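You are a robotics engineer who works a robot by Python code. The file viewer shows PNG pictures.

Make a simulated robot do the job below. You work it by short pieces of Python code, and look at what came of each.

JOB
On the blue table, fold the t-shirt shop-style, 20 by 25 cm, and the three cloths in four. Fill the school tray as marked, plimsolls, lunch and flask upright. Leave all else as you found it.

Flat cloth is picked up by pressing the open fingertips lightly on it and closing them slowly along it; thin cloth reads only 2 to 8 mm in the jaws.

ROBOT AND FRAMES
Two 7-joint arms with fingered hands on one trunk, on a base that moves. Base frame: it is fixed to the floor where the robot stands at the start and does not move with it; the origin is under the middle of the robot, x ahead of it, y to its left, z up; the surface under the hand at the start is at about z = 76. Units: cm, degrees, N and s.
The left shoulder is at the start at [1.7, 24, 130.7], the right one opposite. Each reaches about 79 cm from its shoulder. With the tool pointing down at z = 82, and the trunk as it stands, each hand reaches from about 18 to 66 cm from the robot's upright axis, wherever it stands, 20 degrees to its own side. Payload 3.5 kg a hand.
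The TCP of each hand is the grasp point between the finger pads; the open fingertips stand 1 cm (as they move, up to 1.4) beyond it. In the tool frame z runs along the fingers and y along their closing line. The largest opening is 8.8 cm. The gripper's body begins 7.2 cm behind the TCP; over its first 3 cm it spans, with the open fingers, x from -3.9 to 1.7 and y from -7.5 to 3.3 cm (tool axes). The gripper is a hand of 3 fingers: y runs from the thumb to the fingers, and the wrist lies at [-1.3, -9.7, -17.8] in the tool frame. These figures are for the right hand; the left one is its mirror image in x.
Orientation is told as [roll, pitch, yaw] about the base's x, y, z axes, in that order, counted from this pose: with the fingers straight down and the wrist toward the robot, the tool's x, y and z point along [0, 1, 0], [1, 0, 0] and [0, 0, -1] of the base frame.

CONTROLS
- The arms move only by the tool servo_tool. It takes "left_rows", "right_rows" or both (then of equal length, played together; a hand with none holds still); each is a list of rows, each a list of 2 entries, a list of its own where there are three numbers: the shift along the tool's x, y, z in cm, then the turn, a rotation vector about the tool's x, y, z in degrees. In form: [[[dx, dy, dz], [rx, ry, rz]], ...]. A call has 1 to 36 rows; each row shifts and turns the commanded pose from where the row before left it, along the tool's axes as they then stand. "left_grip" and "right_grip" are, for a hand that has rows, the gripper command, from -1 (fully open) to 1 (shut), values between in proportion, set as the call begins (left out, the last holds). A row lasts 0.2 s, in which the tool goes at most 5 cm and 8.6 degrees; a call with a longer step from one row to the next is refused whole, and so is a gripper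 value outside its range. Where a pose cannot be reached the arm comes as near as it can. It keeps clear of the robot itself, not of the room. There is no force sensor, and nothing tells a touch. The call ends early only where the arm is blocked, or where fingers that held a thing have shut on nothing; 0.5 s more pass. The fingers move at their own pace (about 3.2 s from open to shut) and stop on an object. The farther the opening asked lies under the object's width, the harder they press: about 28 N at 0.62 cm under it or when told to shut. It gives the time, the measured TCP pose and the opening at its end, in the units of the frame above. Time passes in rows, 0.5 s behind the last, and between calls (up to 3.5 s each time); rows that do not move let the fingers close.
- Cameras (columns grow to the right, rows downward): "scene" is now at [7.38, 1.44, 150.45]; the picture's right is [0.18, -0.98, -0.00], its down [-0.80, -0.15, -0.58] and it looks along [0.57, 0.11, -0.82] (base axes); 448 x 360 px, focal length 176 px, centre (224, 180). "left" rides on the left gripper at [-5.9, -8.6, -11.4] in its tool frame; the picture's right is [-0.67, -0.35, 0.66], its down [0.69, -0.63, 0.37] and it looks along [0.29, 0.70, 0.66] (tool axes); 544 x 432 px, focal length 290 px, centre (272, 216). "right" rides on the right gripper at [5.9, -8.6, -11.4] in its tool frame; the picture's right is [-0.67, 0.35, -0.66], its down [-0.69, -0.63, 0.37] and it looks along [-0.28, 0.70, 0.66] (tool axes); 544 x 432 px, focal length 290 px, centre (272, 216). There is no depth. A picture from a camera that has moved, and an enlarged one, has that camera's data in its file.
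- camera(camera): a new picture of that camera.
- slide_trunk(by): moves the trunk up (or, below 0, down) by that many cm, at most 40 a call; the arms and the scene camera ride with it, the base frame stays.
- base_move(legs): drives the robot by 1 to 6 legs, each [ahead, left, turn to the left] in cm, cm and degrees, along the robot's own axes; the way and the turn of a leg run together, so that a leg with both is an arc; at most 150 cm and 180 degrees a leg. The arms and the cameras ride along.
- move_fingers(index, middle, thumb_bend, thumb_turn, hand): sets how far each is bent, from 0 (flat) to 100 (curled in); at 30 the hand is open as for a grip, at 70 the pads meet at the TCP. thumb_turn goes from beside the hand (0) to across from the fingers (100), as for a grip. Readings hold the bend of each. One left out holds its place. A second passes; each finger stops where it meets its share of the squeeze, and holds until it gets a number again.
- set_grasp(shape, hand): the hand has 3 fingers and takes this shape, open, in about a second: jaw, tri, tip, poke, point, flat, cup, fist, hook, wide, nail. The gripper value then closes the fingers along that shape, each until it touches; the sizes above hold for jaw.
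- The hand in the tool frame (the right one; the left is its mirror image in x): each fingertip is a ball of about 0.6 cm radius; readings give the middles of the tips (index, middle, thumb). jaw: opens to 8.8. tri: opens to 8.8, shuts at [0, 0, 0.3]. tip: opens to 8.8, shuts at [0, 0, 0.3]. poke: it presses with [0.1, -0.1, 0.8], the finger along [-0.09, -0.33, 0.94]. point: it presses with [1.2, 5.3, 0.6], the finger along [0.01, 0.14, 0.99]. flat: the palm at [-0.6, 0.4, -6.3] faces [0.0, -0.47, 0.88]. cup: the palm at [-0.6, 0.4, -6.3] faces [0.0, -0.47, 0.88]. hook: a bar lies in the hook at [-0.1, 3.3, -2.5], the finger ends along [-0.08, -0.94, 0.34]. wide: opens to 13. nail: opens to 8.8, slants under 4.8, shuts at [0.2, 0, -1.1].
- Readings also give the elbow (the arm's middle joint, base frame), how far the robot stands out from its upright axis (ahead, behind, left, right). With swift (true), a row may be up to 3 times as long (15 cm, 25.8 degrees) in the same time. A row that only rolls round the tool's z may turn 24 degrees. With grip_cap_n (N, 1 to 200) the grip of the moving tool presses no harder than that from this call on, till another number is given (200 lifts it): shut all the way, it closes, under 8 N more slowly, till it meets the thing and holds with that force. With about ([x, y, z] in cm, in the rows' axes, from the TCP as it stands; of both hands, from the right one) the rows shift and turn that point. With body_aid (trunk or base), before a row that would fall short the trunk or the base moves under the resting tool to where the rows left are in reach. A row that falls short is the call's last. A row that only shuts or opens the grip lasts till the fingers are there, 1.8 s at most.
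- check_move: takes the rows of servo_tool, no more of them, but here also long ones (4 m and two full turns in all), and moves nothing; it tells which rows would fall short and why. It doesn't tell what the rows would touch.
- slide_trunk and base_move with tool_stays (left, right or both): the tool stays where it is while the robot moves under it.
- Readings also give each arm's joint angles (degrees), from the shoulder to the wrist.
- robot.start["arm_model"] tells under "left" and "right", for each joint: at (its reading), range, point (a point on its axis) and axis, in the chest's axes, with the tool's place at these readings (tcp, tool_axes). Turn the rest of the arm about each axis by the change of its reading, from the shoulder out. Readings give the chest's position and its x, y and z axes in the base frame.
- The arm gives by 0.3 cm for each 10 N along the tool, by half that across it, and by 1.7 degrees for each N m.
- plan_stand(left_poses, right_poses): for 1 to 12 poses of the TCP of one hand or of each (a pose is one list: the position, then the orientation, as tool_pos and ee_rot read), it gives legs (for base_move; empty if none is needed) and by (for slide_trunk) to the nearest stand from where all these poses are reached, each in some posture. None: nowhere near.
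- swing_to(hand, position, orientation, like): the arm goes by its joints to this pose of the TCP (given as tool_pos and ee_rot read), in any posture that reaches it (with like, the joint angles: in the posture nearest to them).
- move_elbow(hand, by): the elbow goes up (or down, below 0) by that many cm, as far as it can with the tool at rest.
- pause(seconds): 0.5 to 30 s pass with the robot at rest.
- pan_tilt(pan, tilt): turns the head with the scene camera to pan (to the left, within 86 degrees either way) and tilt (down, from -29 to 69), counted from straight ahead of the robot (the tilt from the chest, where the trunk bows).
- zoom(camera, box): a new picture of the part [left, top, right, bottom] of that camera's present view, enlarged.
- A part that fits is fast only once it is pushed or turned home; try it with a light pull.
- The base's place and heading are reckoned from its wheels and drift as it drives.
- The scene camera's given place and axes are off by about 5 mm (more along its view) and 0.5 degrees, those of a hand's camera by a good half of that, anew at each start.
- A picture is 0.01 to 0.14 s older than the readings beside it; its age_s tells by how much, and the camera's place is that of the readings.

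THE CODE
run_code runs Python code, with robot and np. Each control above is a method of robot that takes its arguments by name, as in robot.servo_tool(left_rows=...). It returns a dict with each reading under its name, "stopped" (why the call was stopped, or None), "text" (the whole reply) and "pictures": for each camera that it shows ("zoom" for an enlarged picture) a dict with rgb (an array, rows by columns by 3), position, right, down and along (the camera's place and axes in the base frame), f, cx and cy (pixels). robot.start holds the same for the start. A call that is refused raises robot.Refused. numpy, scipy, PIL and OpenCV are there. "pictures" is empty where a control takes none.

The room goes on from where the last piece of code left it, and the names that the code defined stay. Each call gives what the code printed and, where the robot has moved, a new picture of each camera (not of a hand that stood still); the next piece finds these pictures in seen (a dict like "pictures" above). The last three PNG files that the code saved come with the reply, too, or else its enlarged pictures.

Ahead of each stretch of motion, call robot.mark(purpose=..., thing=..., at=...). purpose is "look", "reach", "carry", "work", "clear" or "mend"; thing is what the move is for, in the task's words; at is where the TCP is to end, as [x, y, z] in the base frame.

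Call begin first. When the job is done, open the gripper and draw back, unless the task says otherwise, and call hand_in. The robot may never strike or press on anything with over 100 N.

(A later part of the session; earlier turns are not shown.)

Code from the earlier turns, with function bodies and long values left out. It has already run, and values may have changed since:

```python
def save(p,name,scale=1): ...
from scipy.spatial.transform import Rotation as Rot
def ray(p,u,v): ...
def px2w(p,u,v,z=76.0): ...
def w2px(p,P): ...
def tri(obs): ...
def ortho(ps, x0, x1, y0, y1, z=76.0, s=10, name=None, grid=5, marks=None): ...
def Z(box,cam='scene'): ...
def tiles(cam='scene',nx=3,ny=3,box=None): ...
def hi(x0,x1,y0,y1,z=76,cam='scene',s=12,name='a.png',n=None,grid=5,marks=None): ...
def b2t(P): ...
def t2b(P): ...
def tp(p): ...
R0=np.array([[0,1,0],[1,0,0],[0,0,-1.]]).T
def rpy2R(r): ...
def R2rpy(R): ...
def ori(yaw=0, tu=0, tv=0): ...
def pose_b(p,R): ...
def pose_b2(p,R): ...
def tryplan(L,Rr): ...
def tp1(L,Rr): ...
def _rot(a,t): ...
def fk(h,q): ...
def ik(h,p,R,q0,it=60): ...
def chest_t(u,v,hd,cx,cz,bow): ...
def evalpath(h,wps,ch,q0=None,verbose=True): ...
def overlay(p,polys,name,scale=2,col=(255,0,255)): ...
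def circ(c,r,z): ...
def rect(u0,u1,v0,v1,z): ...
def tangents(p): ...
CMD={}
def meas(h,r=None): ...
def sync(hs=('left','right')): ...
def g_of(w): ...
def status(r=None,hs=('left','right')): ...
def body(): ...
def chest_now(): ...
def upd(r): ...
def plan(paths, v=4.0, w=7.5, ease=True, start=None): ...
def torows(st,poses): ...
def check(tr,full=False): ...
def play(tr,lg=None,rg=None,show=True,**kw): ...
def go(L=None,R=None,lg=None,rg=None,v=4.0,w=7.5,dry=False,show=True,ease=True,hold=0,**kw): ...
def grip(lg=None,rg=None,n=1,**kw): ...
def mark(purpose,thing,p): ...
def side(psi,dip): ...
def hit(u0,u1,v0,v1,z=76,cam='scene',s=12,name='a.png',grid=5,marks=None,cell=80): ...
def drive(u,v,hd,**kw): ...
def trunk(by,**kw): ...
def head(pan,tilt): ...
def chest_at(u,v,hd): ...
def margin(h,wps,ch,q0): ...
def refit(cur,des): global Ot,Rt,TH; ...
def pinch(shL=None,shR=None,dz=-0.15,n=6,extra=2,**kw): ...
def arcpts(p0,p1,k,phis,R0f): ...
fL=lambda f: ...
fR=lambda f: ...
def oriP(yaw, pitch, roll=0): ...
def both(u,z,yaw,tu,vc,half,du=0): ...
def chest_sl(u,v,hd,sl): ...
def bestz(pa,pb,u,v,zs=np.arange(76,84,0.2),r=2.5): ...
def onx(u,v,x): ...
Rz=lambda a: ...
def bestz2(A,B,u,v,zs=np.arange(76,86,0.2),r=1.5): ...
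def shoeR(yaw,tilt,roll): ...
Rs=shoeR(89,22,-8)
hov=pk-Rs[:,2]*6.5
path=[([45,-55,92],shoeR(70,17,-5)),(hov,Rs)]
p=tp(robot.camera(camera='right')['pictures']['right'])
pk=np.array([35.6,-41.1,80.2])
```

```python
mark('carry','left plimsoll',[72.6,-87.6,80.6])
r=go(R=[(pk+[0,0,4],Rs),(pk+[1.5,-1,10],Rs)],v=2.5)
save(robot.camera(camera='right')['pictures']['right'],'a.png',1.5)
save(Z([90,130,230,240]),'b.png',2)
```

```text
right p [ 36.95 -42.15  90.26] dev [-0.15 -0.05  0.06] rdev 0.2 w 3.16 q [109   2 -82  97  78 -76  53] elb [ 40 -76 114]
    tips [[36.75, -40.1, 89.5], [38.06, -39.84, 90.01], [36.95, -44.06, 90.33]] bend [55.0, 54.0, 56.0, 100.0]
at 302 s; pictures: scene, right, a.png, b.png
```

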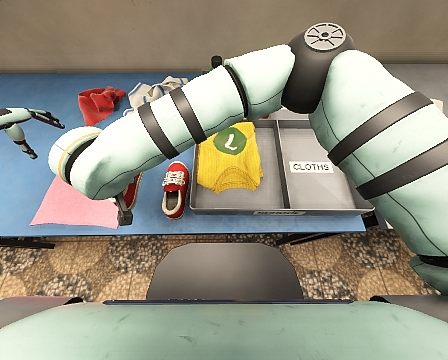

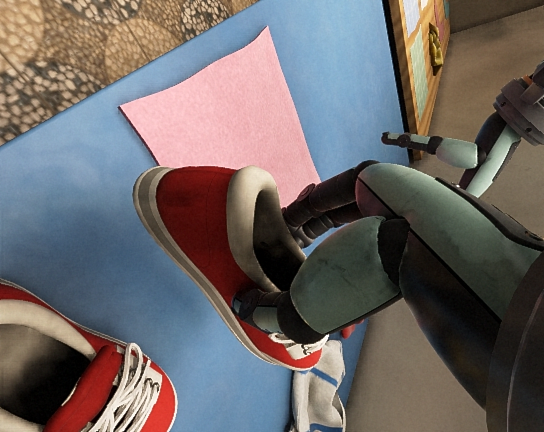

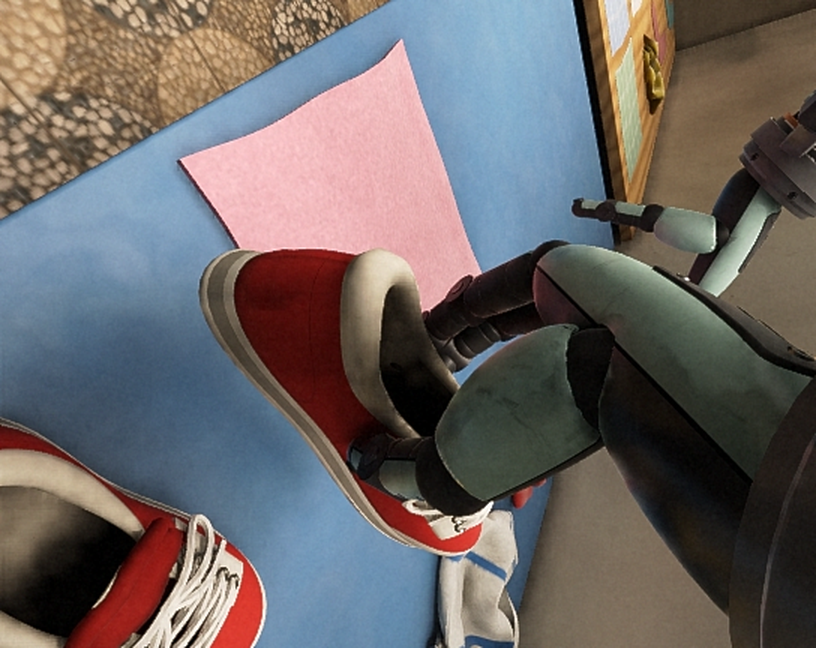

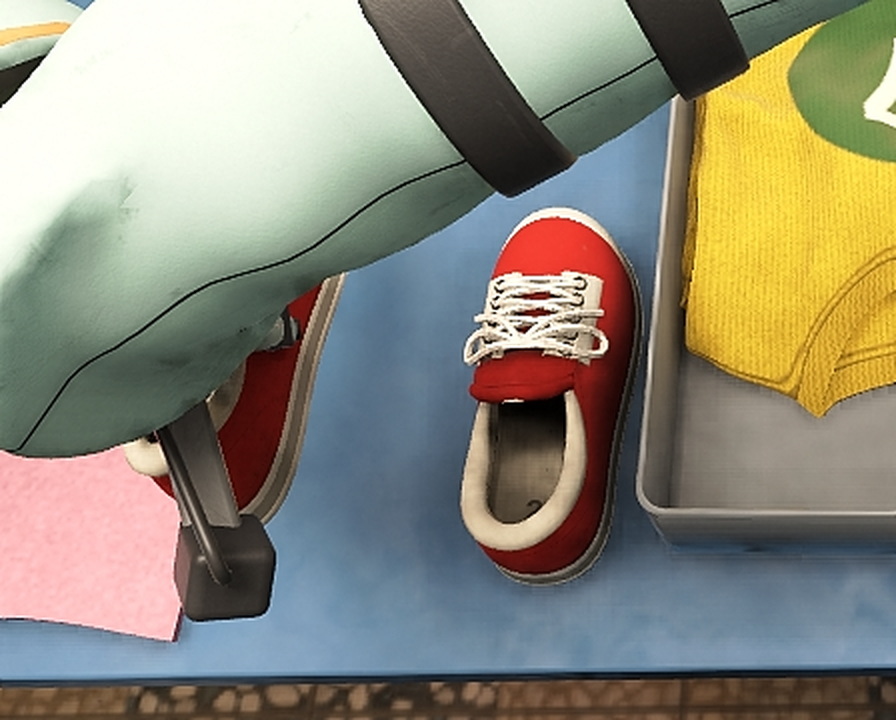

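```python
Rp=shoeR(89.5,22,-8)
path=[([58,-75,90.5],Rp),([72.8,-88.0,88.0],Rp)]
go(R=path,dry=True)
r=go(R=path,v=4)
p=tp(robot.camera(camera='right')['pictures']['right'])
save(p,'a.png',1.5)
ts2=hit(60,92,-108,-70,z=76.5,s=20,name='c.png')
```

```text
16 rows: every row is in reach
right fingertips at the last pose, as now bent (base frame): [[87.6, -69.4, 87.1], [88.8, -68.9, 87.6], [88.6, -73.3, 87.9]]
right p [ 72.81 -87.95  87.85] dev [ 0.01  0.05 -0.15] rdev 0.2 w 3.02 q [ 84  51 -71  57 128 -64 -64] elb [  39 -103  109]
    tips [[72.6, -85.9, 87.08], [73.91, -85.64, 87.59], [72.66, -89.86, 87.86]] bend [56.0, 54.0, 57.0, 100.0]
at 309 s; pictures: scene, right, a.png, c.png
```

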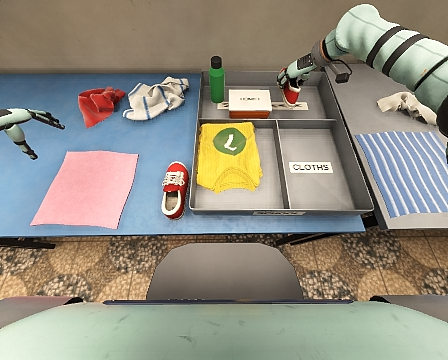

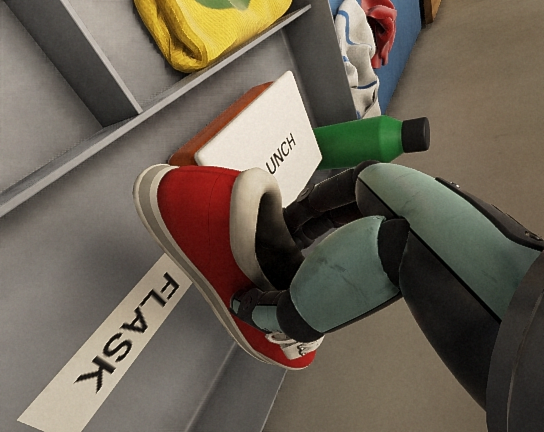

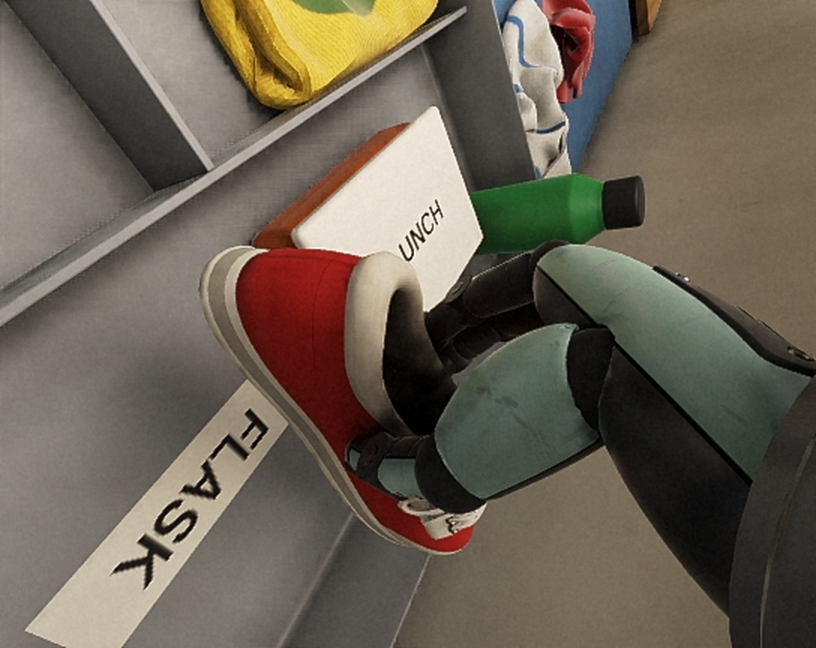

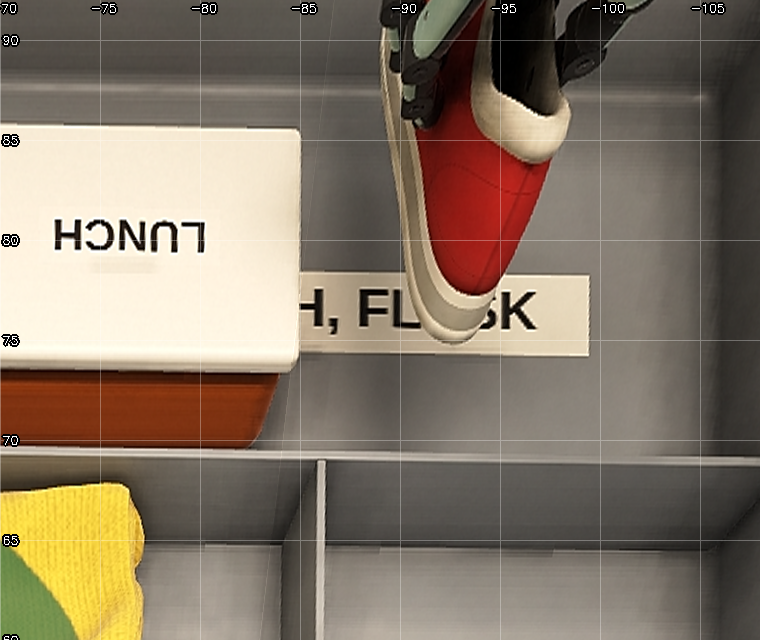

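```python
pl=np.array([72.6,-88.4,80.55])
go(R=[(pl,Rp)],v=2.5)
mark('clear','left plimsoll',[69,-88,90])
r=grip(rg=g_of(6.7),n=1)
r=grip(rg=g_of(6.7),n=1) if r['right_opening' if 'right_opening' in r else 'stopped'] is None and False else r
save(robot.camera(camera='right')['pictures']['right'],'a.png',1.5)
save(Z([240,60,340,140]),'b.png',2)
```

```text
right p [ 72.58 -88.25  80.54] dev [-0.02  0.15 -0.01] rdev 0.5 w 3.0 q [ 76  45 -68  50 126 -60 -72] elb [  39 -102  105]
    tips [[72.41, -86.07, 79.79], [73.66, -85.93, 80.28], [72.45, -90.16, 80.55]] bend [55.0, 54.0, 57.0, 100.0]
right p [ 72.61 -88.29  80.41] dev [ 0.01  0.11 -0.14] rdev 0.4 w 6.94 q [ 76  45 -68  49 126 -60 -72] elb [  39 -102  105]
    tips [[72.48, -84.5, 79.34], [73.84, -84.16, 79.95], [72.55, -92.3, 80.68]] bend [39.0, 38.0, 39.0, 98.0]
at 315 s; pictures: scene, right, a.png, b.png
```

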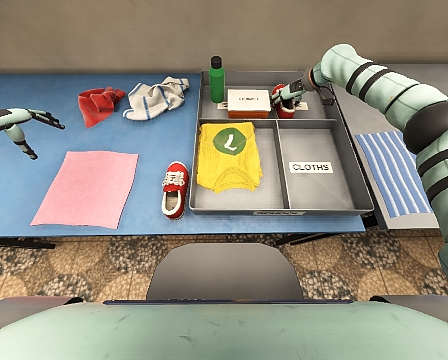

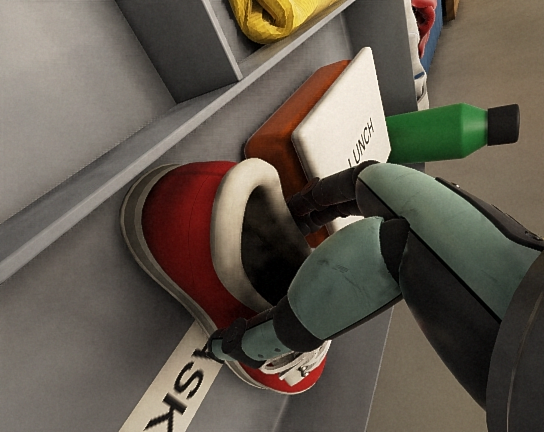

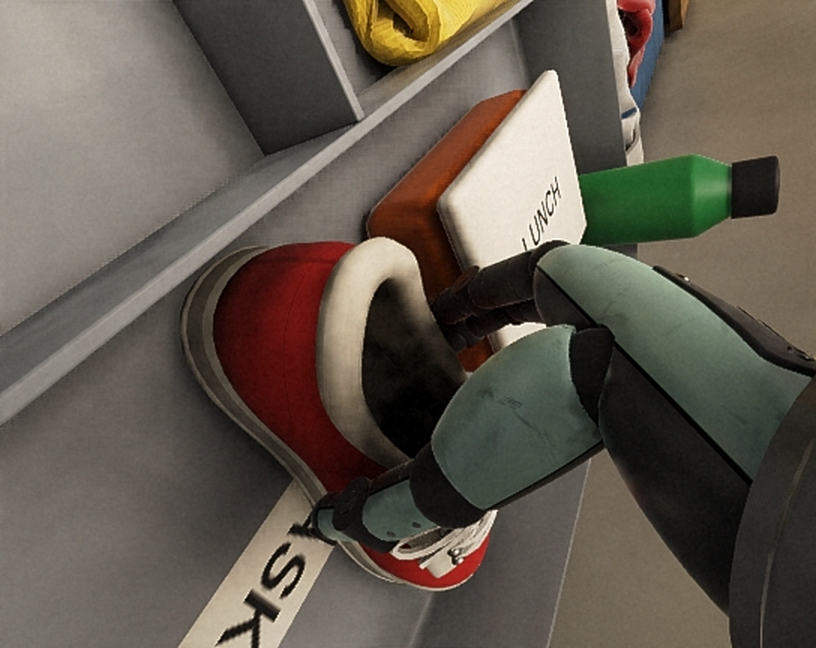

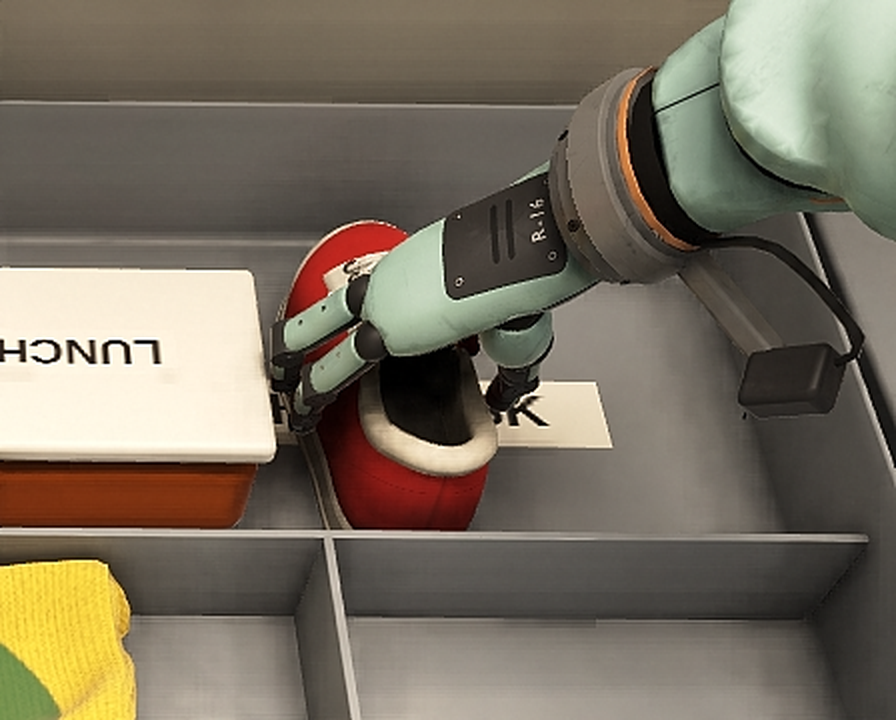

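```python
Rs2=shoeR(91.5,22,-8)
pk2=np.array([36.9,-50.6,80.2])
hov2=pk2-Rs2[:,2]*6
path=[(pl+[-0.8,-0.1,3.5],Rp),(pl+[-3.5,1,8],Rp),([52,-68,90],Rs2),(hov2,Rs2)]
go(R=path,dry=True)
mark('reach','right plimsoll',pk2)
r=go(R=path,v=[3,4,4.5,4])
p=tp(robot.camera(camera='right')['pictures']['right'])
ortho(p,25,47,-62,-40,z=82,s=30,name='a.png',grid=1)
save(Z([190,50,340,140]),'b.png',2)
```

```text
17 rows: every row is in reach
right fingertips at the last pose, as now bent (base frame): [[41.9, -38.4, 84.7], [43.2, -38.0, 85.3], [43.8, -46.0, 85.9]]
right p [ 34.5  -49.89  85.69] dev [-0.16 -0.07 -0.02] rdev 0.2 w 6.86 q [ 99  12 -88 116  67 -80  61] elb [ 42 -82 110]
    tips [[34.27, -46.11, 84.62], [35.53, -45.89, 85.28], [34.55, -53.9, 85.96]] bend [39.0, 39.0, 39.0, 98.0]
at 322 s; pictures: scene, right, a.png, b.png
```

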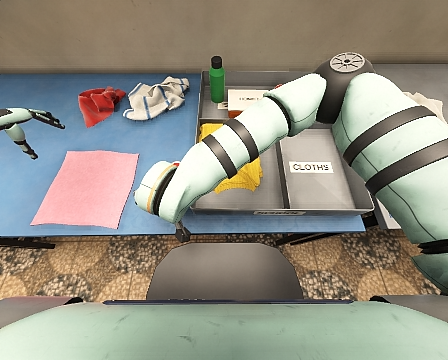

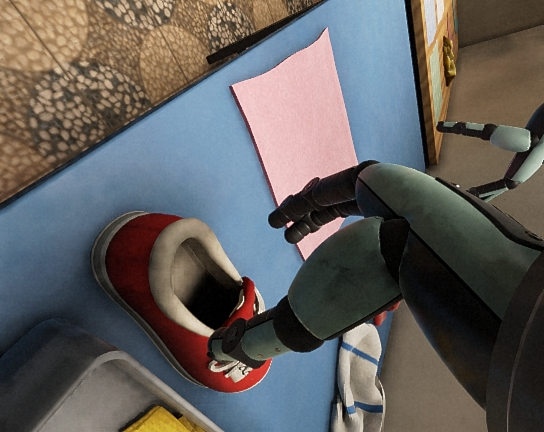

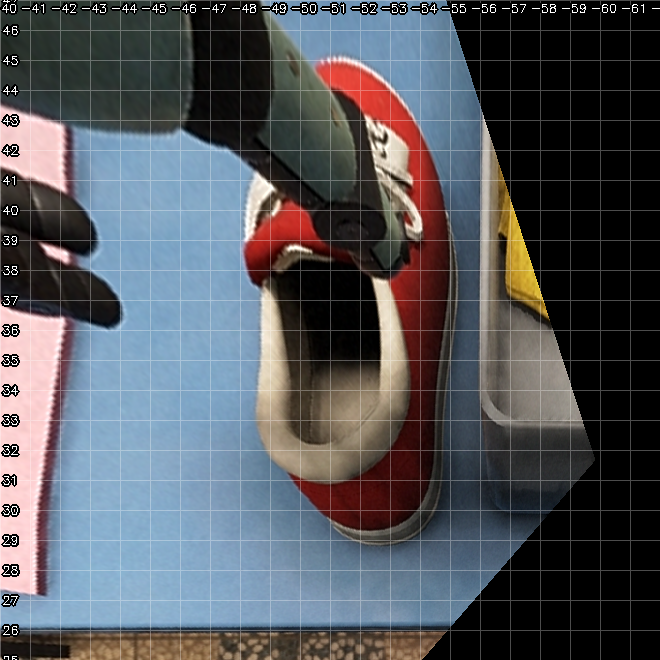

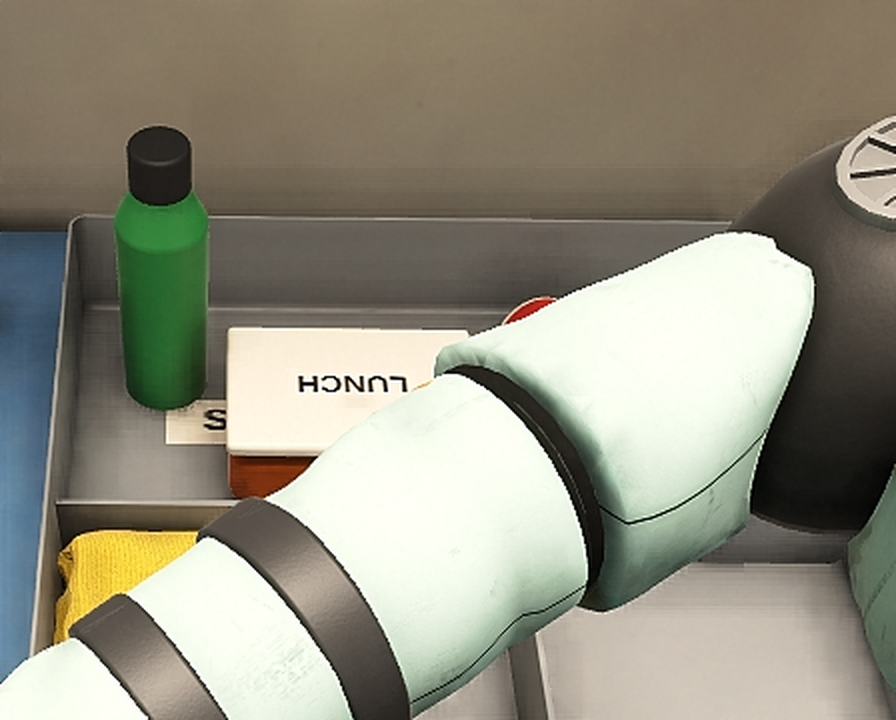

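```python
pk2=np.array([37.3,-50.75,80.1])
go(R=[(pk2,Rs2)],v=3)
tr={'right':[(pk2+np.array([0,-0.25,0])*min(1,(i+1)/3),Rs2) for i in range(9)]}
r=play(tr,rg=1,grip_cap_n=20)
save(robot.camera(camera='right')['pictures']['right'],'a.png',1.5)
```

```text
right p [ 37.23 -50.83  80.07] dev [-0.07 -0.08 -0.03] rdev 0.4 w 6.86 q [ 92  13 -92 110  58 -73  54] elb [ 42 -84 106]
    tips [[36.97, -47.05, 79.0], [38.23, -46.82, 79.65], [37.32, -54.84, 80.34]] bend [39.0, 39.0, 39.0, 98.0]
right p [ 37.21 -51.04  80.13] dev [-0.09 -0.04  0.03] rdev 0.3 w 3.13 q [ 92  13 -92 111  58 -73  54] elb [ 42 -84 106]
    tips [[36.87, -49.03, 79.42], [38.22, -48.91, 79.91], [37.27, -53.18, 80.21]] bend [57.0, 55.0, 55.0, 100.0]
at 328 s; pictures: scene, right, a.png
```

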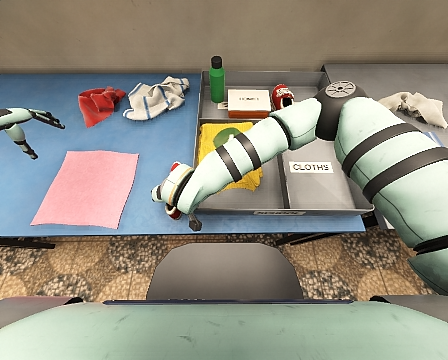

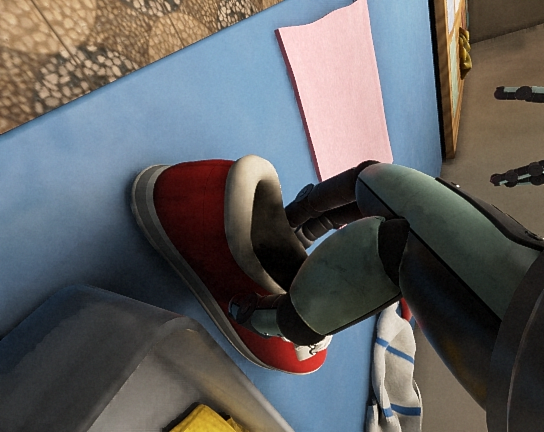

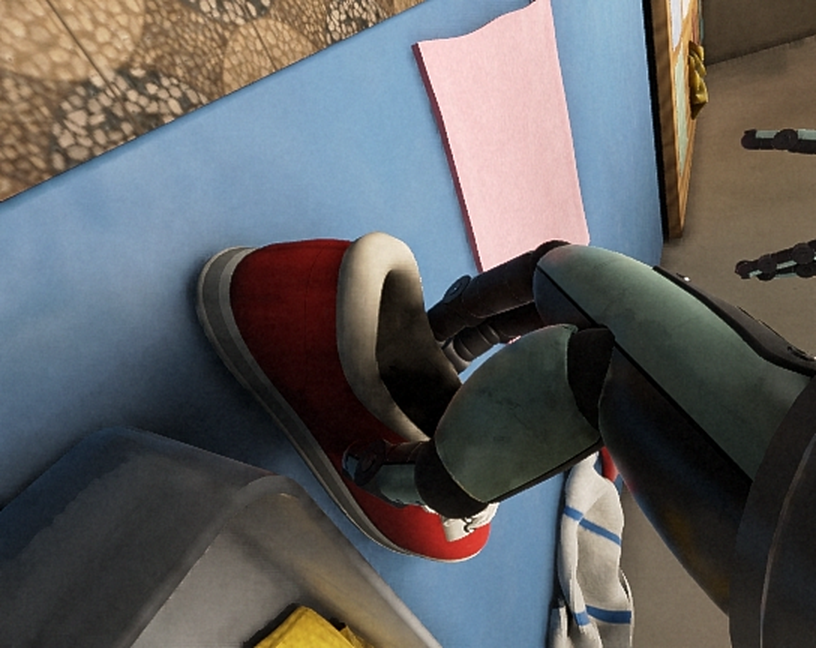

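```python
mark('carry','right plimsoll',[72.6,-97.8,80.5])
p0=CMD['right'][0].copy()
path=[(p0+[0,0.5,4],Rs2),(p0+[2,-1,9.5],Rs2),([57,-78,90.5],Rp),([72.5,-97.6,88.0],Rp)]
go(R=path,dry=True)
r=go(R=path,v=[2.5,3,4,4])
p=tp(robot.camera(camera='right')['pictures']['right'])
save(p,'a.png',1.5)
ts2=hit(60,92,-108,-70,z=76.5,s=20,name='c.png')
```

```text
18 rows: every row is in reach
right fingertips at the last pose, as now bent (base frame): [[89.3, -78.9, 87.1], [90.6, -78.6, 87.7], [90.3, -82.9, 87.9]]
right p [ 72.62 -97.56  87.81] dev [ 0.12  0.04 -0.19] rdev 0.1 w 3.08 q [ 80  55 -66  46 137 -73 -76] elb [  38 -106  109]
    tips [[72.36, -95.55, 87.1], [73.71, -95.47, 87.59], [72.55, -99.72, 87.9]] bend [57.0, 56.0, 55.0, 100.0]
at 334 s; pictures: scene, right, a.png, c.png
```

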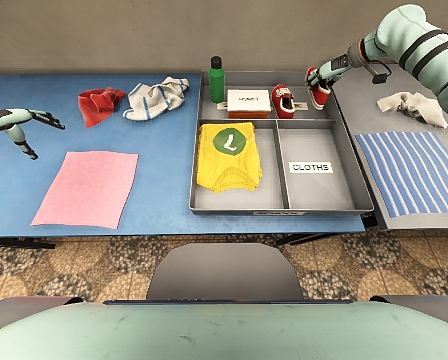

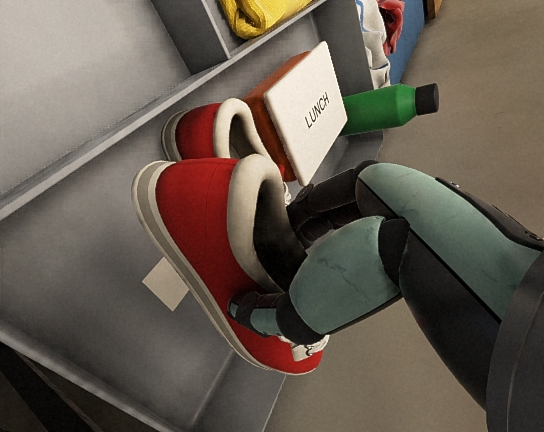

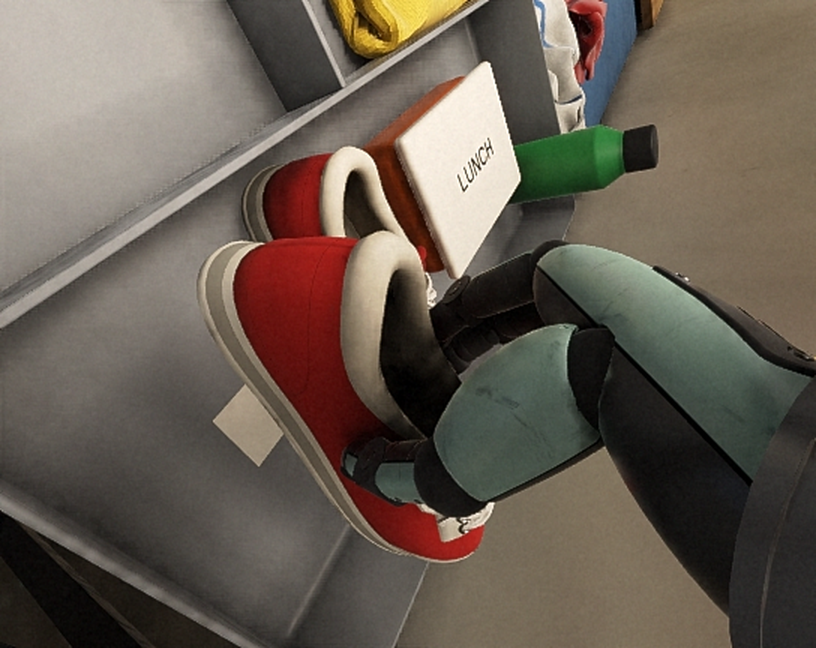

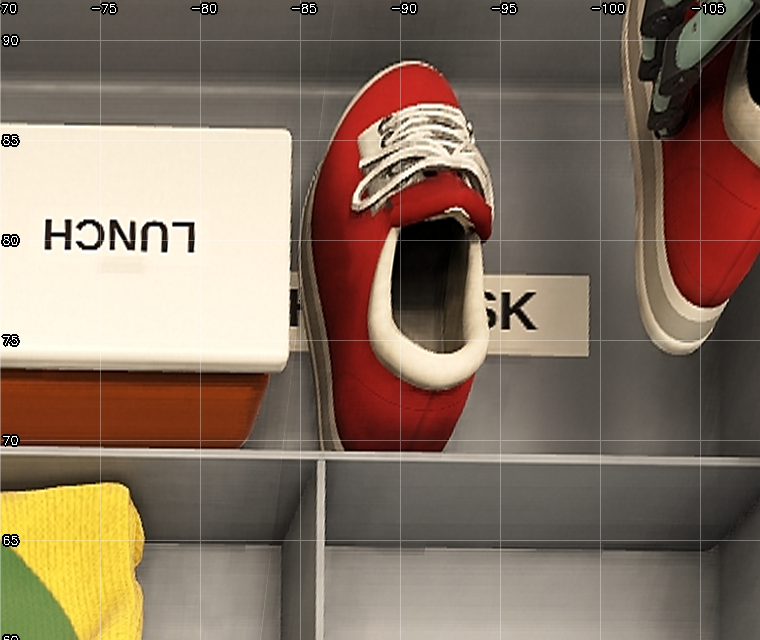

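```python
pl2=np.array([72.5,-98.0,80.45])
go(R=[(pl2,Rp)],v=2.5)
mark('clear','right plimsoll',[66,-96,90])
r=grip(rg=g_of(6.8),n=1)
save(robot.camera(camera='right')['pictures']['right'],'a.png',1.5)
save(Z([260,60,360,140]),'b.png',2)
```

```text
right p [ 72.53 -97.89  80.36] dev [ 0.03  0.11 -0.09] rdev 0.1 w 3.08 q [ 75  48 -66  36 138 -69 -87] elb [  38 -103  105]
    tips [[72.31, -95.92, 79.62], [73.62, -95.8, 80.14], [72.5, -99.97, 80.45]] bend [57.0, 56.0, 55.0, 100.0]
right p [ 72.51 -97.86  80.27] dev [ 0.01  0.14 -0.18] rdev 0.1 w 6.8 q [ 75  48 -66  37 138 -69 -87] elb [  38 -103  105]
    tips [[72.4, -94.03, 79.22], [73.82, -93.83, 79.8], [72.24, -101.98, 80.64]] bend [39.0, 38.0, 39.0, 99.0]
at 339 s; pictures: scene, right, a.png, b.png
```

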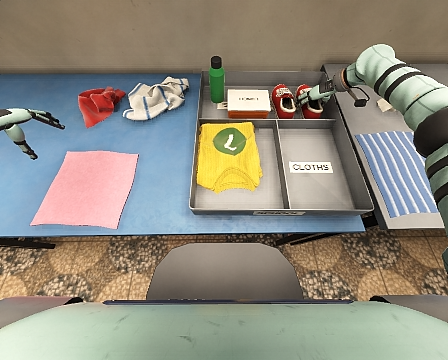

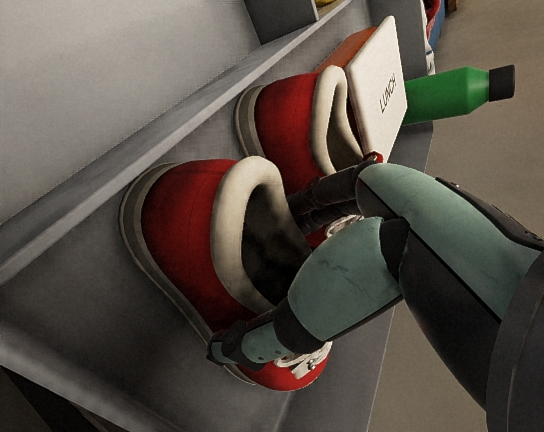

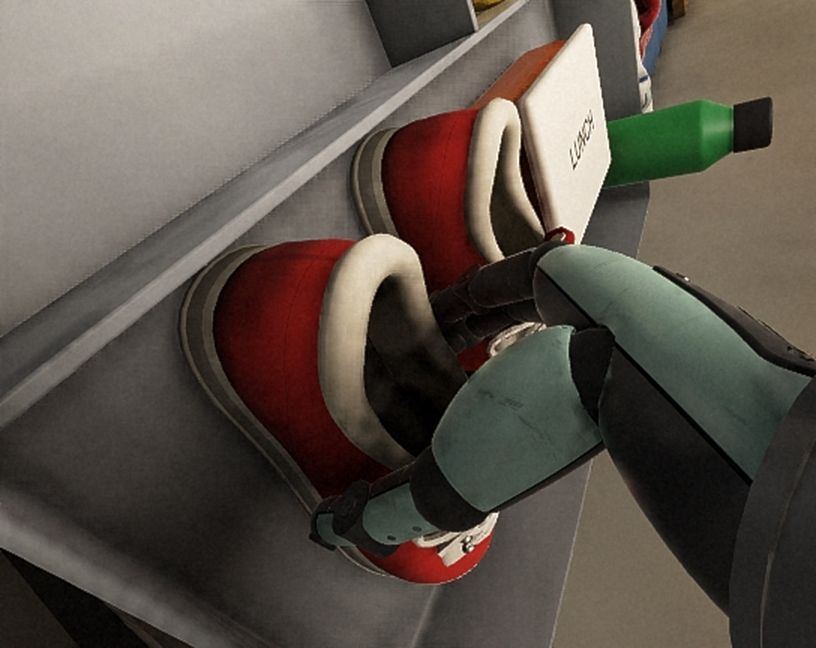

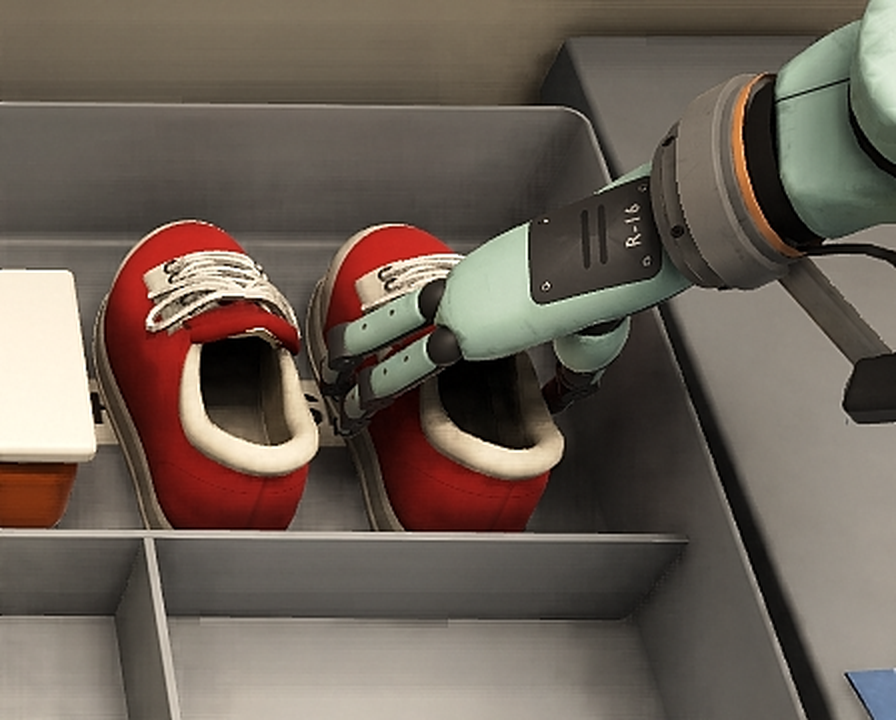

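```python
body()
```

```text
base(t) [  4.2 -65.6] hd -0.2 chest [  6.9 -65.4 111.3] bow 10.7 trunk [-19.1, 26.3] out [71.0, 25.0, 59.0, 45.0] head [-0.1, 54.9] t 338.9
at 339 s; pictures: none, as the robot has not moved
```

```python
qL=np.array([69,116,-82,115,112,-30,4.]); qR=np.array([85,52,-70,106,72,-61,51.])
def ev(L,R,ch,q0L=None,q0R=None,verbose=False):
    res=[]
    for h,w,q0 in (('left',L,q0L),('right',R,q0R)):
        if not w: continue
        best=None
        for q_ in ([q0] if q0 is not None else [None, qL if h=='left' else qR]):
            o=evalpath(h,w,ch,q_,verbose=False)
            m=max(a[0]+a[1]/5 for a in o)
            if best is None or m<best[0]: best=(m,o,q_)
        if verbose: evalpath(h,w,ch,best[2])
        res.append((h,[round(a[0]+a[1]/5,1) for a in best[1]]))
    return res
vc=-22.3
for sl in (0,-6,-10,-14):
    ch=chest_sl(2,vc,0,sl)
    P=[both(41.3,77,10,0,vc,11.6),both(41.3,92,10,0,vc,11.6),both(38,89,10,-10,vc,11.6),both(53,77.5,10,-35,vc,11.6)]
    print(sl,'f1',ev([a for a,b in P],[b for a,b in P],ch))
    L=[([51.5,vc,77],ori(-90)),([51.5,vc,93],ori(-90))];R=[([41.5,vc,77],ori(90)),([41.5,vc,93],ori(90))]
    print(sl,'f2 Lfar',ev(L,R,ch))
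    L=[([41.5,vc,77],ori(-90)),([41.5,vc,93],ori(-90))];R=[([51.5,vc,77],ori(90)),([51.5,vc,93],ori(90))]
    print(sl,'f2 Rfar',ev(L,R,ch))
    ch=chest_sl(4,-67,0,sl)
    for ua,ub in ((50,60),(60,50),(37,47),(47,37)):
        L=[([ua,v,z],ori(-90)) for v,z in ((-67,95),(-86,92),(-101,92),(-99,78),(-88,78))];R=[([ub,v,z],ori(90)) for v,z in ((-67,95),(-86,92),(-101,92),(-99,78),(-88,78))]
        print(sl,'tray',ua,ub,ev(L,R,ch))
```

```text
0 f1 [('left', [np.float64(0.0), np.float64(0.0), np.float64(0.0), np.float64(2.7)]), ('right', [np.float64(0.0), np.float64(0.0), np.float64(0.0), np.float64(2.8)])]
0 f2 Lfar [('left', [np.float64(3.0), np.float64(0.0)]), ('right', [np.float64(0.0), np.float64(0.0)])]
0 f2 Rfar [('left', [np.float64(0.0), np.float64(0.0)]), ('right', [np.float64(3.2), np.float64(0.0)])]
0 tray 50 60 [('left', [np.float64(0.0), np.float64(0.3), np.float64(13.6), np.float64(16.3), np.float64(7.6)]), ('right', [np.float64(0.1), np.float64(0.0), np.float64(2.2), np.float64(7.0), np.float64(5.4)])]
0 tray 60 50 [('left', [np.float64(0.1), np.float64(7.1), np.float64(19.6), np.float64(22.2), np.float64(14.3)]), ('right', [np.float64(0.0), np.float64(0.0), np.float64(0.0), np.float64(0.7), np.float64(1.3)])]
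0 tray 37 47 [('left', [np.float64(0.0), np.float64(0.0), np.float64(7.2), np.float64(11.9), np.float64(0.4)]), ('right', [np.float64(0.0), np.float64(0.0), np.float64(0.0), np.float64(0.0), np.float64(0.0)])]
0 tray 47 37 [('left', [np.float64(0.0), np.float64(0.0), np.float64(8.1), np.float64(12.8), np.float64(9.7)]), ('right', [np.float64(0.0), np.float64(0.0), np.float64(0.0), np.float64(0.0), np.float64(0.0)])]
-6 f1 [('left', [np.float64(0.0), np.float64(0.0), np.float64(0.0), np.float64(0.0)]), ('right', [np.float64(0.0), np.float64(0.0), np.float64(0.0), np.float64(0.0)])]
-6 f2 Lfar [('left', [np.float64(0.0), np.float64(0.0)]), ('right', [np.float64(0.0), np.float64(0.0)])]
-6 f2 Rfar [('left', [np.float64(0.0), np.float64(0.0)]), ('right', [np.float64(0.0), np.float64(0.0)])]
-6 tray 50 60 [('left', [np.float64(0.0), np.float64(0.0), np.float64(12.8), np.float64(11.4), np.float64(4.6)]), ('right', [np.float64(0.0), np.float64(0.0), np.float64(0.0), np.float64(3.7), np.float64(2.0)])]
-6 tray 60 50 [('left', [np.float64(0.0), np.float64(5.4), np.float64(14.3), np.float64(18.1), np.float64(11.4)]), ('right', [np.float64(0.0), np.float64(0.0), np.float64(0.0), np.float64(0.0), np.float64(0.0)])]
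-6 tray 37 47 [('left', [np.float64(0.0), np.float64(0.0), np.float64(6.9), np.float64(6.9), np.float64(0.0)]), ('right', [np.float64(0.0), np.float64(0.0), np.float64(0.0), np.float64(0.0), np.float64(0.0)])]
-6 tray 47 37 [('left', [np.float64(0.0), np.float64(0.0), np.float64(7.3), np.float64(10.7), np.float64(3.9)]), ('right', [np.float64(0.0), np.float64(0.0), np.float64(0.0), np.float64(0.0), np.float64(0.0)])]
-10 f1 [('left', [np.float64(0.0), np.float64(0.0), np.float64(0.0), np.float64(0.0)]), ('right', [np.float64(0.0), np.float64(0.0), np.float64(0.0), np.float64(0.0)])]
-10 f2 Lfar [('left', [np.float64(0.0), np.float64(0.0)]), ('right', [np.float64(0.0), np.float64(0.0)])]
-10 f2 Rfar [('left', [np.float64(0.0), np.float64(0.0)]), ('right', [np.float64(0.0), np.float64(0.0)])]
-10 tray 50 60 [('left', [np.float64(0.0), np.float64(0.0), np.float64(7.3), np.float64(9.8), np.float64(1.3)]), ('right', [np.float64(0.0), np.float64(0.0), np.float64(0.0), np.float64(1.4), np.float64(0.0)])]
-10 tray 60 50 [('left', [np.float64(0.0), np.float64(3.2), np.float64(12.0), np.float64(15.1), np.float64(8.5)]), ('right', [np.float64(0.0), np.float64(0.0), np.float64(0.0), np.float64(0.0), np.float64(0.0)])]
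-10 tray 37 47 [('left', [np.float64(0.0), np.float64(0.0), np.float64(0.1), np.float64(7.7), np.float64(0.0)]), ('right', [np.float64(0.0), np.float64(0.0), np.float64(0.0), np.float64(0.0), np.float64(0.0)])]
-10 tray 47 37 [('left', [np.float64(0.0), np.float64(0.0), np.float64(10.3), np.float64(9.3), np.float64(0.0)]), ('right', [np.float64(0.0), np.float64(0.0), np.float64(0.0), np.float64(0.0), np.float64(0.0)])]
-14 f1 [('left', [np.float64(0.0), np.float64(0.0), np.float64(0.0), np.float64(0.0)]), ('right', [np.float64(0.0), np.float64(0.0), np.float64(0.0), np.float64(0.0)])]
-14 f2 Lfar [('left', [np.float64(0.0), np.float64(0.0)]), ('right', [np.float64(0.0), np.float64(0.0)])]
-14 f2 Rfar [('left', [np.float64(0.0), np.float64(0.0)]), ('right', [np.float64(0.0), np.float64(0.0)])]
-14 tray 50 60 [('left', [np.float64(0.0), np.float64(0.0), np.float64(5.8), np.float64(8.0), np.float64(0.0)]), ('right', [np.float64(0.0), np.float64(0.0), np.float64(0.0), np.float64(0.0), np.float64(0.0)])]
-14 tray 60 50 [('left', [np.float64(0.0), np.float64(1.7), np.float64(16.1), np.float64(17.8), np.float64(7.4)]), ('right', [np.float64(0.0), np.float64(0.0), np.float64(0.0), np.float64(0.0), np.float64(0.0)])]
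-14 tray 37 47 [('left', [np.float64(0.0), np.float64(0.0), np.float64(0.0), np.float64(1.1), np.float64(0.0)]), ('right', [np.float64(0.0), np.float64(0.0), np.float64(0.0), np.float64(0.0), np.float64(0.0)])]
-14 tray 47 37 [('left', [np.float64(0.0), np.float64(0.0), np.float64(6.9), np.float64(7.1), np.float64(0.0)]), ('right', [np.float64(0.0), np.float64(0.0), np.float64(0.0), np.float64(0.0), np.float64(0.0)])]
at 339 s; pictures: none, as the robot has not moved
```

```python
print({k:v for k,v in robot.start.items() if 'stands' in k or 'chest' in k})
def ev(L,R,ch,q0L=None,q0R=None,verbose=False):
    res=[]
    for h,w,q0 in (('left',L,q0L),('right',R,q0R)):
        if not w: continue
        best=None
        for q_ in ([q0] if q0 is not None else [None, qL if h=='left' else qR]):
            o=evalpath(h,w,ch,q_,verbose=False)
            m=max(a[0]+a[1]/5 for a in o)
            if best is None or m<best[0]: best=(m,o,q_)
        if verbose: evalpath(h,w,ch,best[2])
        res.append((h[0],[float(round(a[0]+a[1]/5,1)) for a in best[1]]))
    return res
def oriT(yaw,pitch,lean):  # lean about the closing line, then pitch about the fold line
    return Rot.from_euler('y',-pitch,degrees=True).as_matrix()@Rot.from_euler('x',lean,degrees=True).as_matrix()@ori(yaw)
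def pair(u,v,z,half,toe,lean,pitch=0,rot=0):
    Q=Rz(rot); c=np.array([u,v,z],float)
    return (c+Q@np.array([0,half,0]),Q@oriT(-toe,pitch,-lean)),(c+Q@np.array([0,-half,0]),Q@oriT(toe,pitch,lean))
for hd,bu,bv in ((0,4,-67),(-10,3,-66),(-20,1,-65)):
  for sl in (-6,-10,-14,-18):
    ch=chest_sl(bu,bv,hd,sl)
    P=[pair(45,-67,95,5.3,12,15),pair(38,-94,94,5.3,12,15),pair(40,-94,88,5.3,12,15),pair(48,-94,78,5.3,12,15,-20),pair(55,-94,78,5.3,12,15,-20),pair(60,-94,78,5.3,12,15,0),pair(60,-94,90,5.3,12,15,0),pair(46,-94,78,5.3,12,15,20),pair(38,-94,78,5.3,12,15,10)]
    print(hd,sl,ev([a for a,b in P],[b for a,b in P],ch))
```

```text
{'stands out': [46.0, 23.0, 36.0, 30.0], 'chest position': [-2.39, 0.08, 130.66], 'chest axes': [[0.9999, 0.0, -0.0168], [0.0, 1.0, -0.0006], [0.0168, 0.0006, 0.9999]]}
0 -6 [('l', [0.0, 0.0, 0.0, 1.5, 5.9, 6.7, 1.1, 0.0, 0.0]), ('r', [0.0, 0.0, 0.0, 0.0, 0.0, 0.0, 0.0, 0.0, 0.0])]
0 -10 [('l', [0.0, 0.0, 0.0, 0.0, 3.1, 3.7, 0.0, 0.0, 0.0]), ('r', [0.0, 0.0, 0.0, 0.0, 0.0, 0.0, 0.0, 0.0, 0.0])]
0 -14 [('l', [0.0, 0.0, 0.0, 0.0, 0.5, 0.6, 0.0, 0.0, 0.0]), ('r', [0.0, 0.0, 0.0, 0.0, 0.0, 0.0, 0.0, 0.0, 0.0])]
0 -18 [('l', [0.0, 0.0, 0.0, 0.0, 0.0, 0.0, 0.0, 0.0, 0.0]), ('r', [0.0, 0.0, 0.0, 0.0, 0.0, 0.0, 0.0, 0.0, 0.0])]
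-10 -6 [('l', [0.0, 0.0, 0.0, 0.0, 3.8, 4.4, 0.0, 0.0, 0.0]), ('r', [0.0, 0.0, 0.0, 0.0, 0.5, 0.8, 3.9, 9.4, 12.9])]
-10 -10 [('l', [0.0, 0.0, 0.0, 0.0, 0.9, 1.2, 0.0, 0.0, 0.0]), ('r', [0.0, 0.0, 0.0, 0.0, 0.0, 0.0, 0.0, 0.0, 0.0])]
-10 -14 [('l', [0.0, 0.0, 0.0, 0.0, 0.0, 0.0, 0.0, 0.0, 0.0]), ('r', [0.0, 0.0, 0.0, 0.0, 0.0, 0.0, 0.0, 0.0, 0.0])]
-10 -18 [('l', [1.7, 0.0, 0.0, 0.0, 0.0, 0.0, 0.0, 0.0, 0.0]), ('r', [0.0, 0.0, 0.0, 0.0, 0.0, 0.0, 0.0, 0.0, 0.0])]
-20 -6 [('l', [0.0, 0.0, 0.0, 0.0, 2.0, 2.6, 0.0, 0.0, 0.0]), ('r', [0.0, 0.0, 0.0, 0.2, 5.2, 5.8, 1.1, 0.0, 0.0])]
-20 -10 [('l', [0.0, 0.0, 0.0, 0.0, 0.0, 0.0, 0.0, 0.0, 0.0]), ('r', [0.0, 0.0, 0.0, 0.0, 3.7, 4.0, 0.0, 0.0, 0.0])]
-20 -14 [('l', [1.2, 0.0, 0.0, 0.0, 0.0, 0.0, 0.0, 0.0, 0.0]), ('r', [0.0, 0.0, 0.0, 0.0, 0.3, 0.2, 0.0, 0.0, 0.0])]
-20 -18 [('l', [6.0, 0.0, 0.0, 0.0, 0.0, 0.0, 0.0, 0.0, 0.0]), ('r', [0.0, 0.0, 0.0, 0.0, 0.0, 0.0, 0.0, 0.0, 0.0])]
at 339 s; pictures: none, as the robot has not moved
```

```python
vc=-22.3
for bu,bv in ((-3,-27),(0,-27),(3,-27)):
 for sl in (-10,-14,-19):
    ch=chest_sl(bu,bv,0,sl)
    def seq(u,yaw): return [([u,vc,77],ori(yaw)),([u,vc,92],ori(yaw)),([u,vc-8,87],ori(yaw,0,15)),([u,vc-14,77.6],ori(yaw,0,30))]
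    P=[pair(41,-30,77,5.3,12,15),pair(41,-30,95,5.3,12,15)]
    print(bu,sl,'Lfar',ev(seq(52.5,-90),seq(30,90),ch),'Rfar',ev(seq(30,-90),seq(52.5,90),ch),'f2',ev([a for a,b in P],[b for a,b in P],ch))
```

```text
-3 -10 Lfar [('l', [0.0, 0.0, 0.0, 6.5]), ('r', [0.0, 0.0, 0.0, 0.0])] Rfar [('l', [0.0, 0.0, 0.0, 0.0]), ('r', [1.9, 0.0, 0.0, 2.0])] f2 [('l', [0.0, 0.0]), ('r', [0.0, 0.0])]
-3 -14 Lfar [('l', [0.0, 0.0, 0.0, 3.9]), ('r', [0.0, 0.0, 0.0, 0.0])] Rfar [('l', [0.0, 0.0, 0.0, 0.0]), ('r', [0.0, 0.0, 0.0, 0.0])] f2 [('l', [0.0, 0.0]), ('r', [0.0, 0.0])]
-3 -19 Lfar [('l', [0.0, 0.0, 0.0, 1.4]), ('r', [0.0, 0.0, 0.0, 0.0])] Rfar [('l', [0.0, 0.0, 0.0, 0.0]), ('r', [0.0, 0.0, 0.0, 0.0])] f2 [('l', [0.0, 0.0]), ('r', [0.0, 0.0])]
0 -10 Lfar [('l', [0.0, 0.0, 0.0, 4.2]), ('r', [0.0, 0.0, 0.0, 0.0])] Rfar [('l', [0.0, 0.0, 0.0, 0.0]), ('r', [0.0, 0.0, 0.0, 0.0])] f2 [('l', [0.0, 0.0]), ('r', [0.0, 0.0])]
0 -14 Lfar [('l', [0.0, 0.0, 0.0, 1.6]), ('r', [0.0, 0.0, 0.0, 0.0])] Rfar [('l', [0.0, 0.0, 0.0, 0.0]), ('r', [0.0, 0.0, 0.0, 0.0])] f2 [('l', [0.0, 0.0]), ('r', [0.0, 0.0])]
0 -19 Lfar [('l', [0.0, 0.0, 0.0, 0.0]), ('r', [0.0, 0.0, 0.0, 0.0])] Rfar [('l', [0.0, 0.0, 0.0, 0.0]), ('r', [0.0, 0.0, 0.0, 0.0])] f2 [('l', [0.0, 0.0]), ('r', [0.0, 0.0])]
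3 -10 Lfar [('l', [0.0, 0.0, 0.0, 1.9]), ('r', [0.0, 0.0, 0.0, 0.0])] Rfar [('l', [0.0, 0.0, 0.0, 0.0]), ('r', [0.0, 0.0, 0.0, 0.0])] f2 [('l', [0.0, 0.0]), ('r', [0.0, 0.0])]
3 -14 Lfar [('l', [0.0, 0.0, 0.0, 0.0]), ('r', [0.0, 0.0, 0.0, 0.0])] Rfar [('l', [0.0, 0.0, 0.0, 0.0]), ('r', [0.0, 0.0, 0.0, 0.0])] f2 [('l', [0.0, 0.0]), ('r', [0.0, 0.0])]
3 -19 Lfar [('l', [0.0, 0.0, 0.0, 0.0]), ('r', [0.0, 0.0, 2.3, 0.0])] Rfar [('l', [0.0, 4.1, 0.0, 0.0]), ('r', [0.0, 0.0, 0.0, 0.0])] f2 [('l', [0.0, 0.0]), ('r', [0.0, 5.4])]
at 339 s; pictures: none, as the robot has not moved
```

```python
pL0,RL0=CMD['left']; pR0,_=CMD['right']
Lw=[(pL0+[-1,-1,0],RL0),(pL0+[-3,-5,0],ori(-70)),([38,-43,91],ori(-85))]
Rw=[(pR0+[-0.8,-0.1,3.5],Rp),(pR0+[-3.5,1,8.5],Rp),([55,-86,91],ori(88,5))]
print(Rot.from_matrix(RL0@R0.T).as_euler('xyz',degrees=True))
go(L=Lw,R=Rw,dry=True)
```

```text
[  0.   0. -15.]
15 rows: every row is in reach
left fingertips at the last pose, as now bent (base frame): [[45.8, -39.4, 90.7], [47.2, -39.2, 90.6], [43.4, -29.8, 90.9]]
right fingertips at the last pose, as now bent (base frame): [[69.2, -69.3, 90.6], [70.7, -69.1, 90.7], [71.1, -77.2, 90.7]]
at 342 s; pictures: scene
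```

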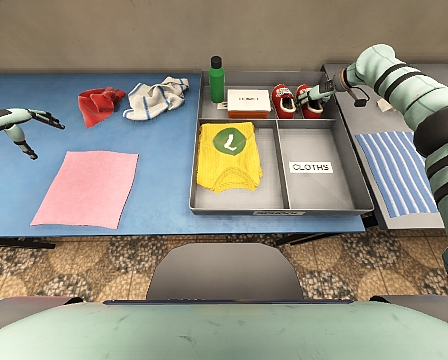

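```python
mark('clear','right plimsoll',[55,-86,91])
go(L=Lw,R=Rw,v=[3,4,4.5],lg=g_of(3.2),rg=g_of(6.8))
pp=robot.camera(camera='scene')['pictures']['scene']; save(Z([180,40,400,220]),'c.png',2)
mark('reach','pink cloth',[51,-47,91])
drive(0.5,-27,0)
ts=hit(22,98,-60,5,z=76.2,s=12,name='a.png')
save(robot.camera(camera='scene')['pictures']['scene'],'b.png',2)
```

```text
left p [ 38.03 -43.13  90.98] dev [ 0.03 -0.13 -0.02] rdev 0.6 w 3.13 q [ 86 102 -88 137 132 -47 -37] elb [ 20 -14 119]
    tips [[37.69, -45.3, 90.59], [39.1, -45.32, 90.59], [37.82, -40.98, 90.81]] bend [56.0, 55.0, 56.0, 100.0]
right p [ 54.97 -86.01  90.89] dev [-0.03 -0.01 -0.11] rdev 0.1 w 6.75 q [ 82  75 -74 100 138 -62 -42] elb [  31 -113  114]
    tips [[54.61, -82.07, 90.47], [56.12, -82.08, 90.72], [54.76, -90.14, 90.74]] bend [39.0, 39.0, 39.0, 99.0]
base(t) [ -0.5 -26.6] hd 0.4 chest [  2.9 -26.1 111.2] bow 10.7 trunk [-19.1, 26.4] out [56.0, 25.0, 60.0, 54.0] head [-0.1, 54.9] t 347.8
at 348 s; pictures: scene, right, left, c.png, a.png, b.png
```

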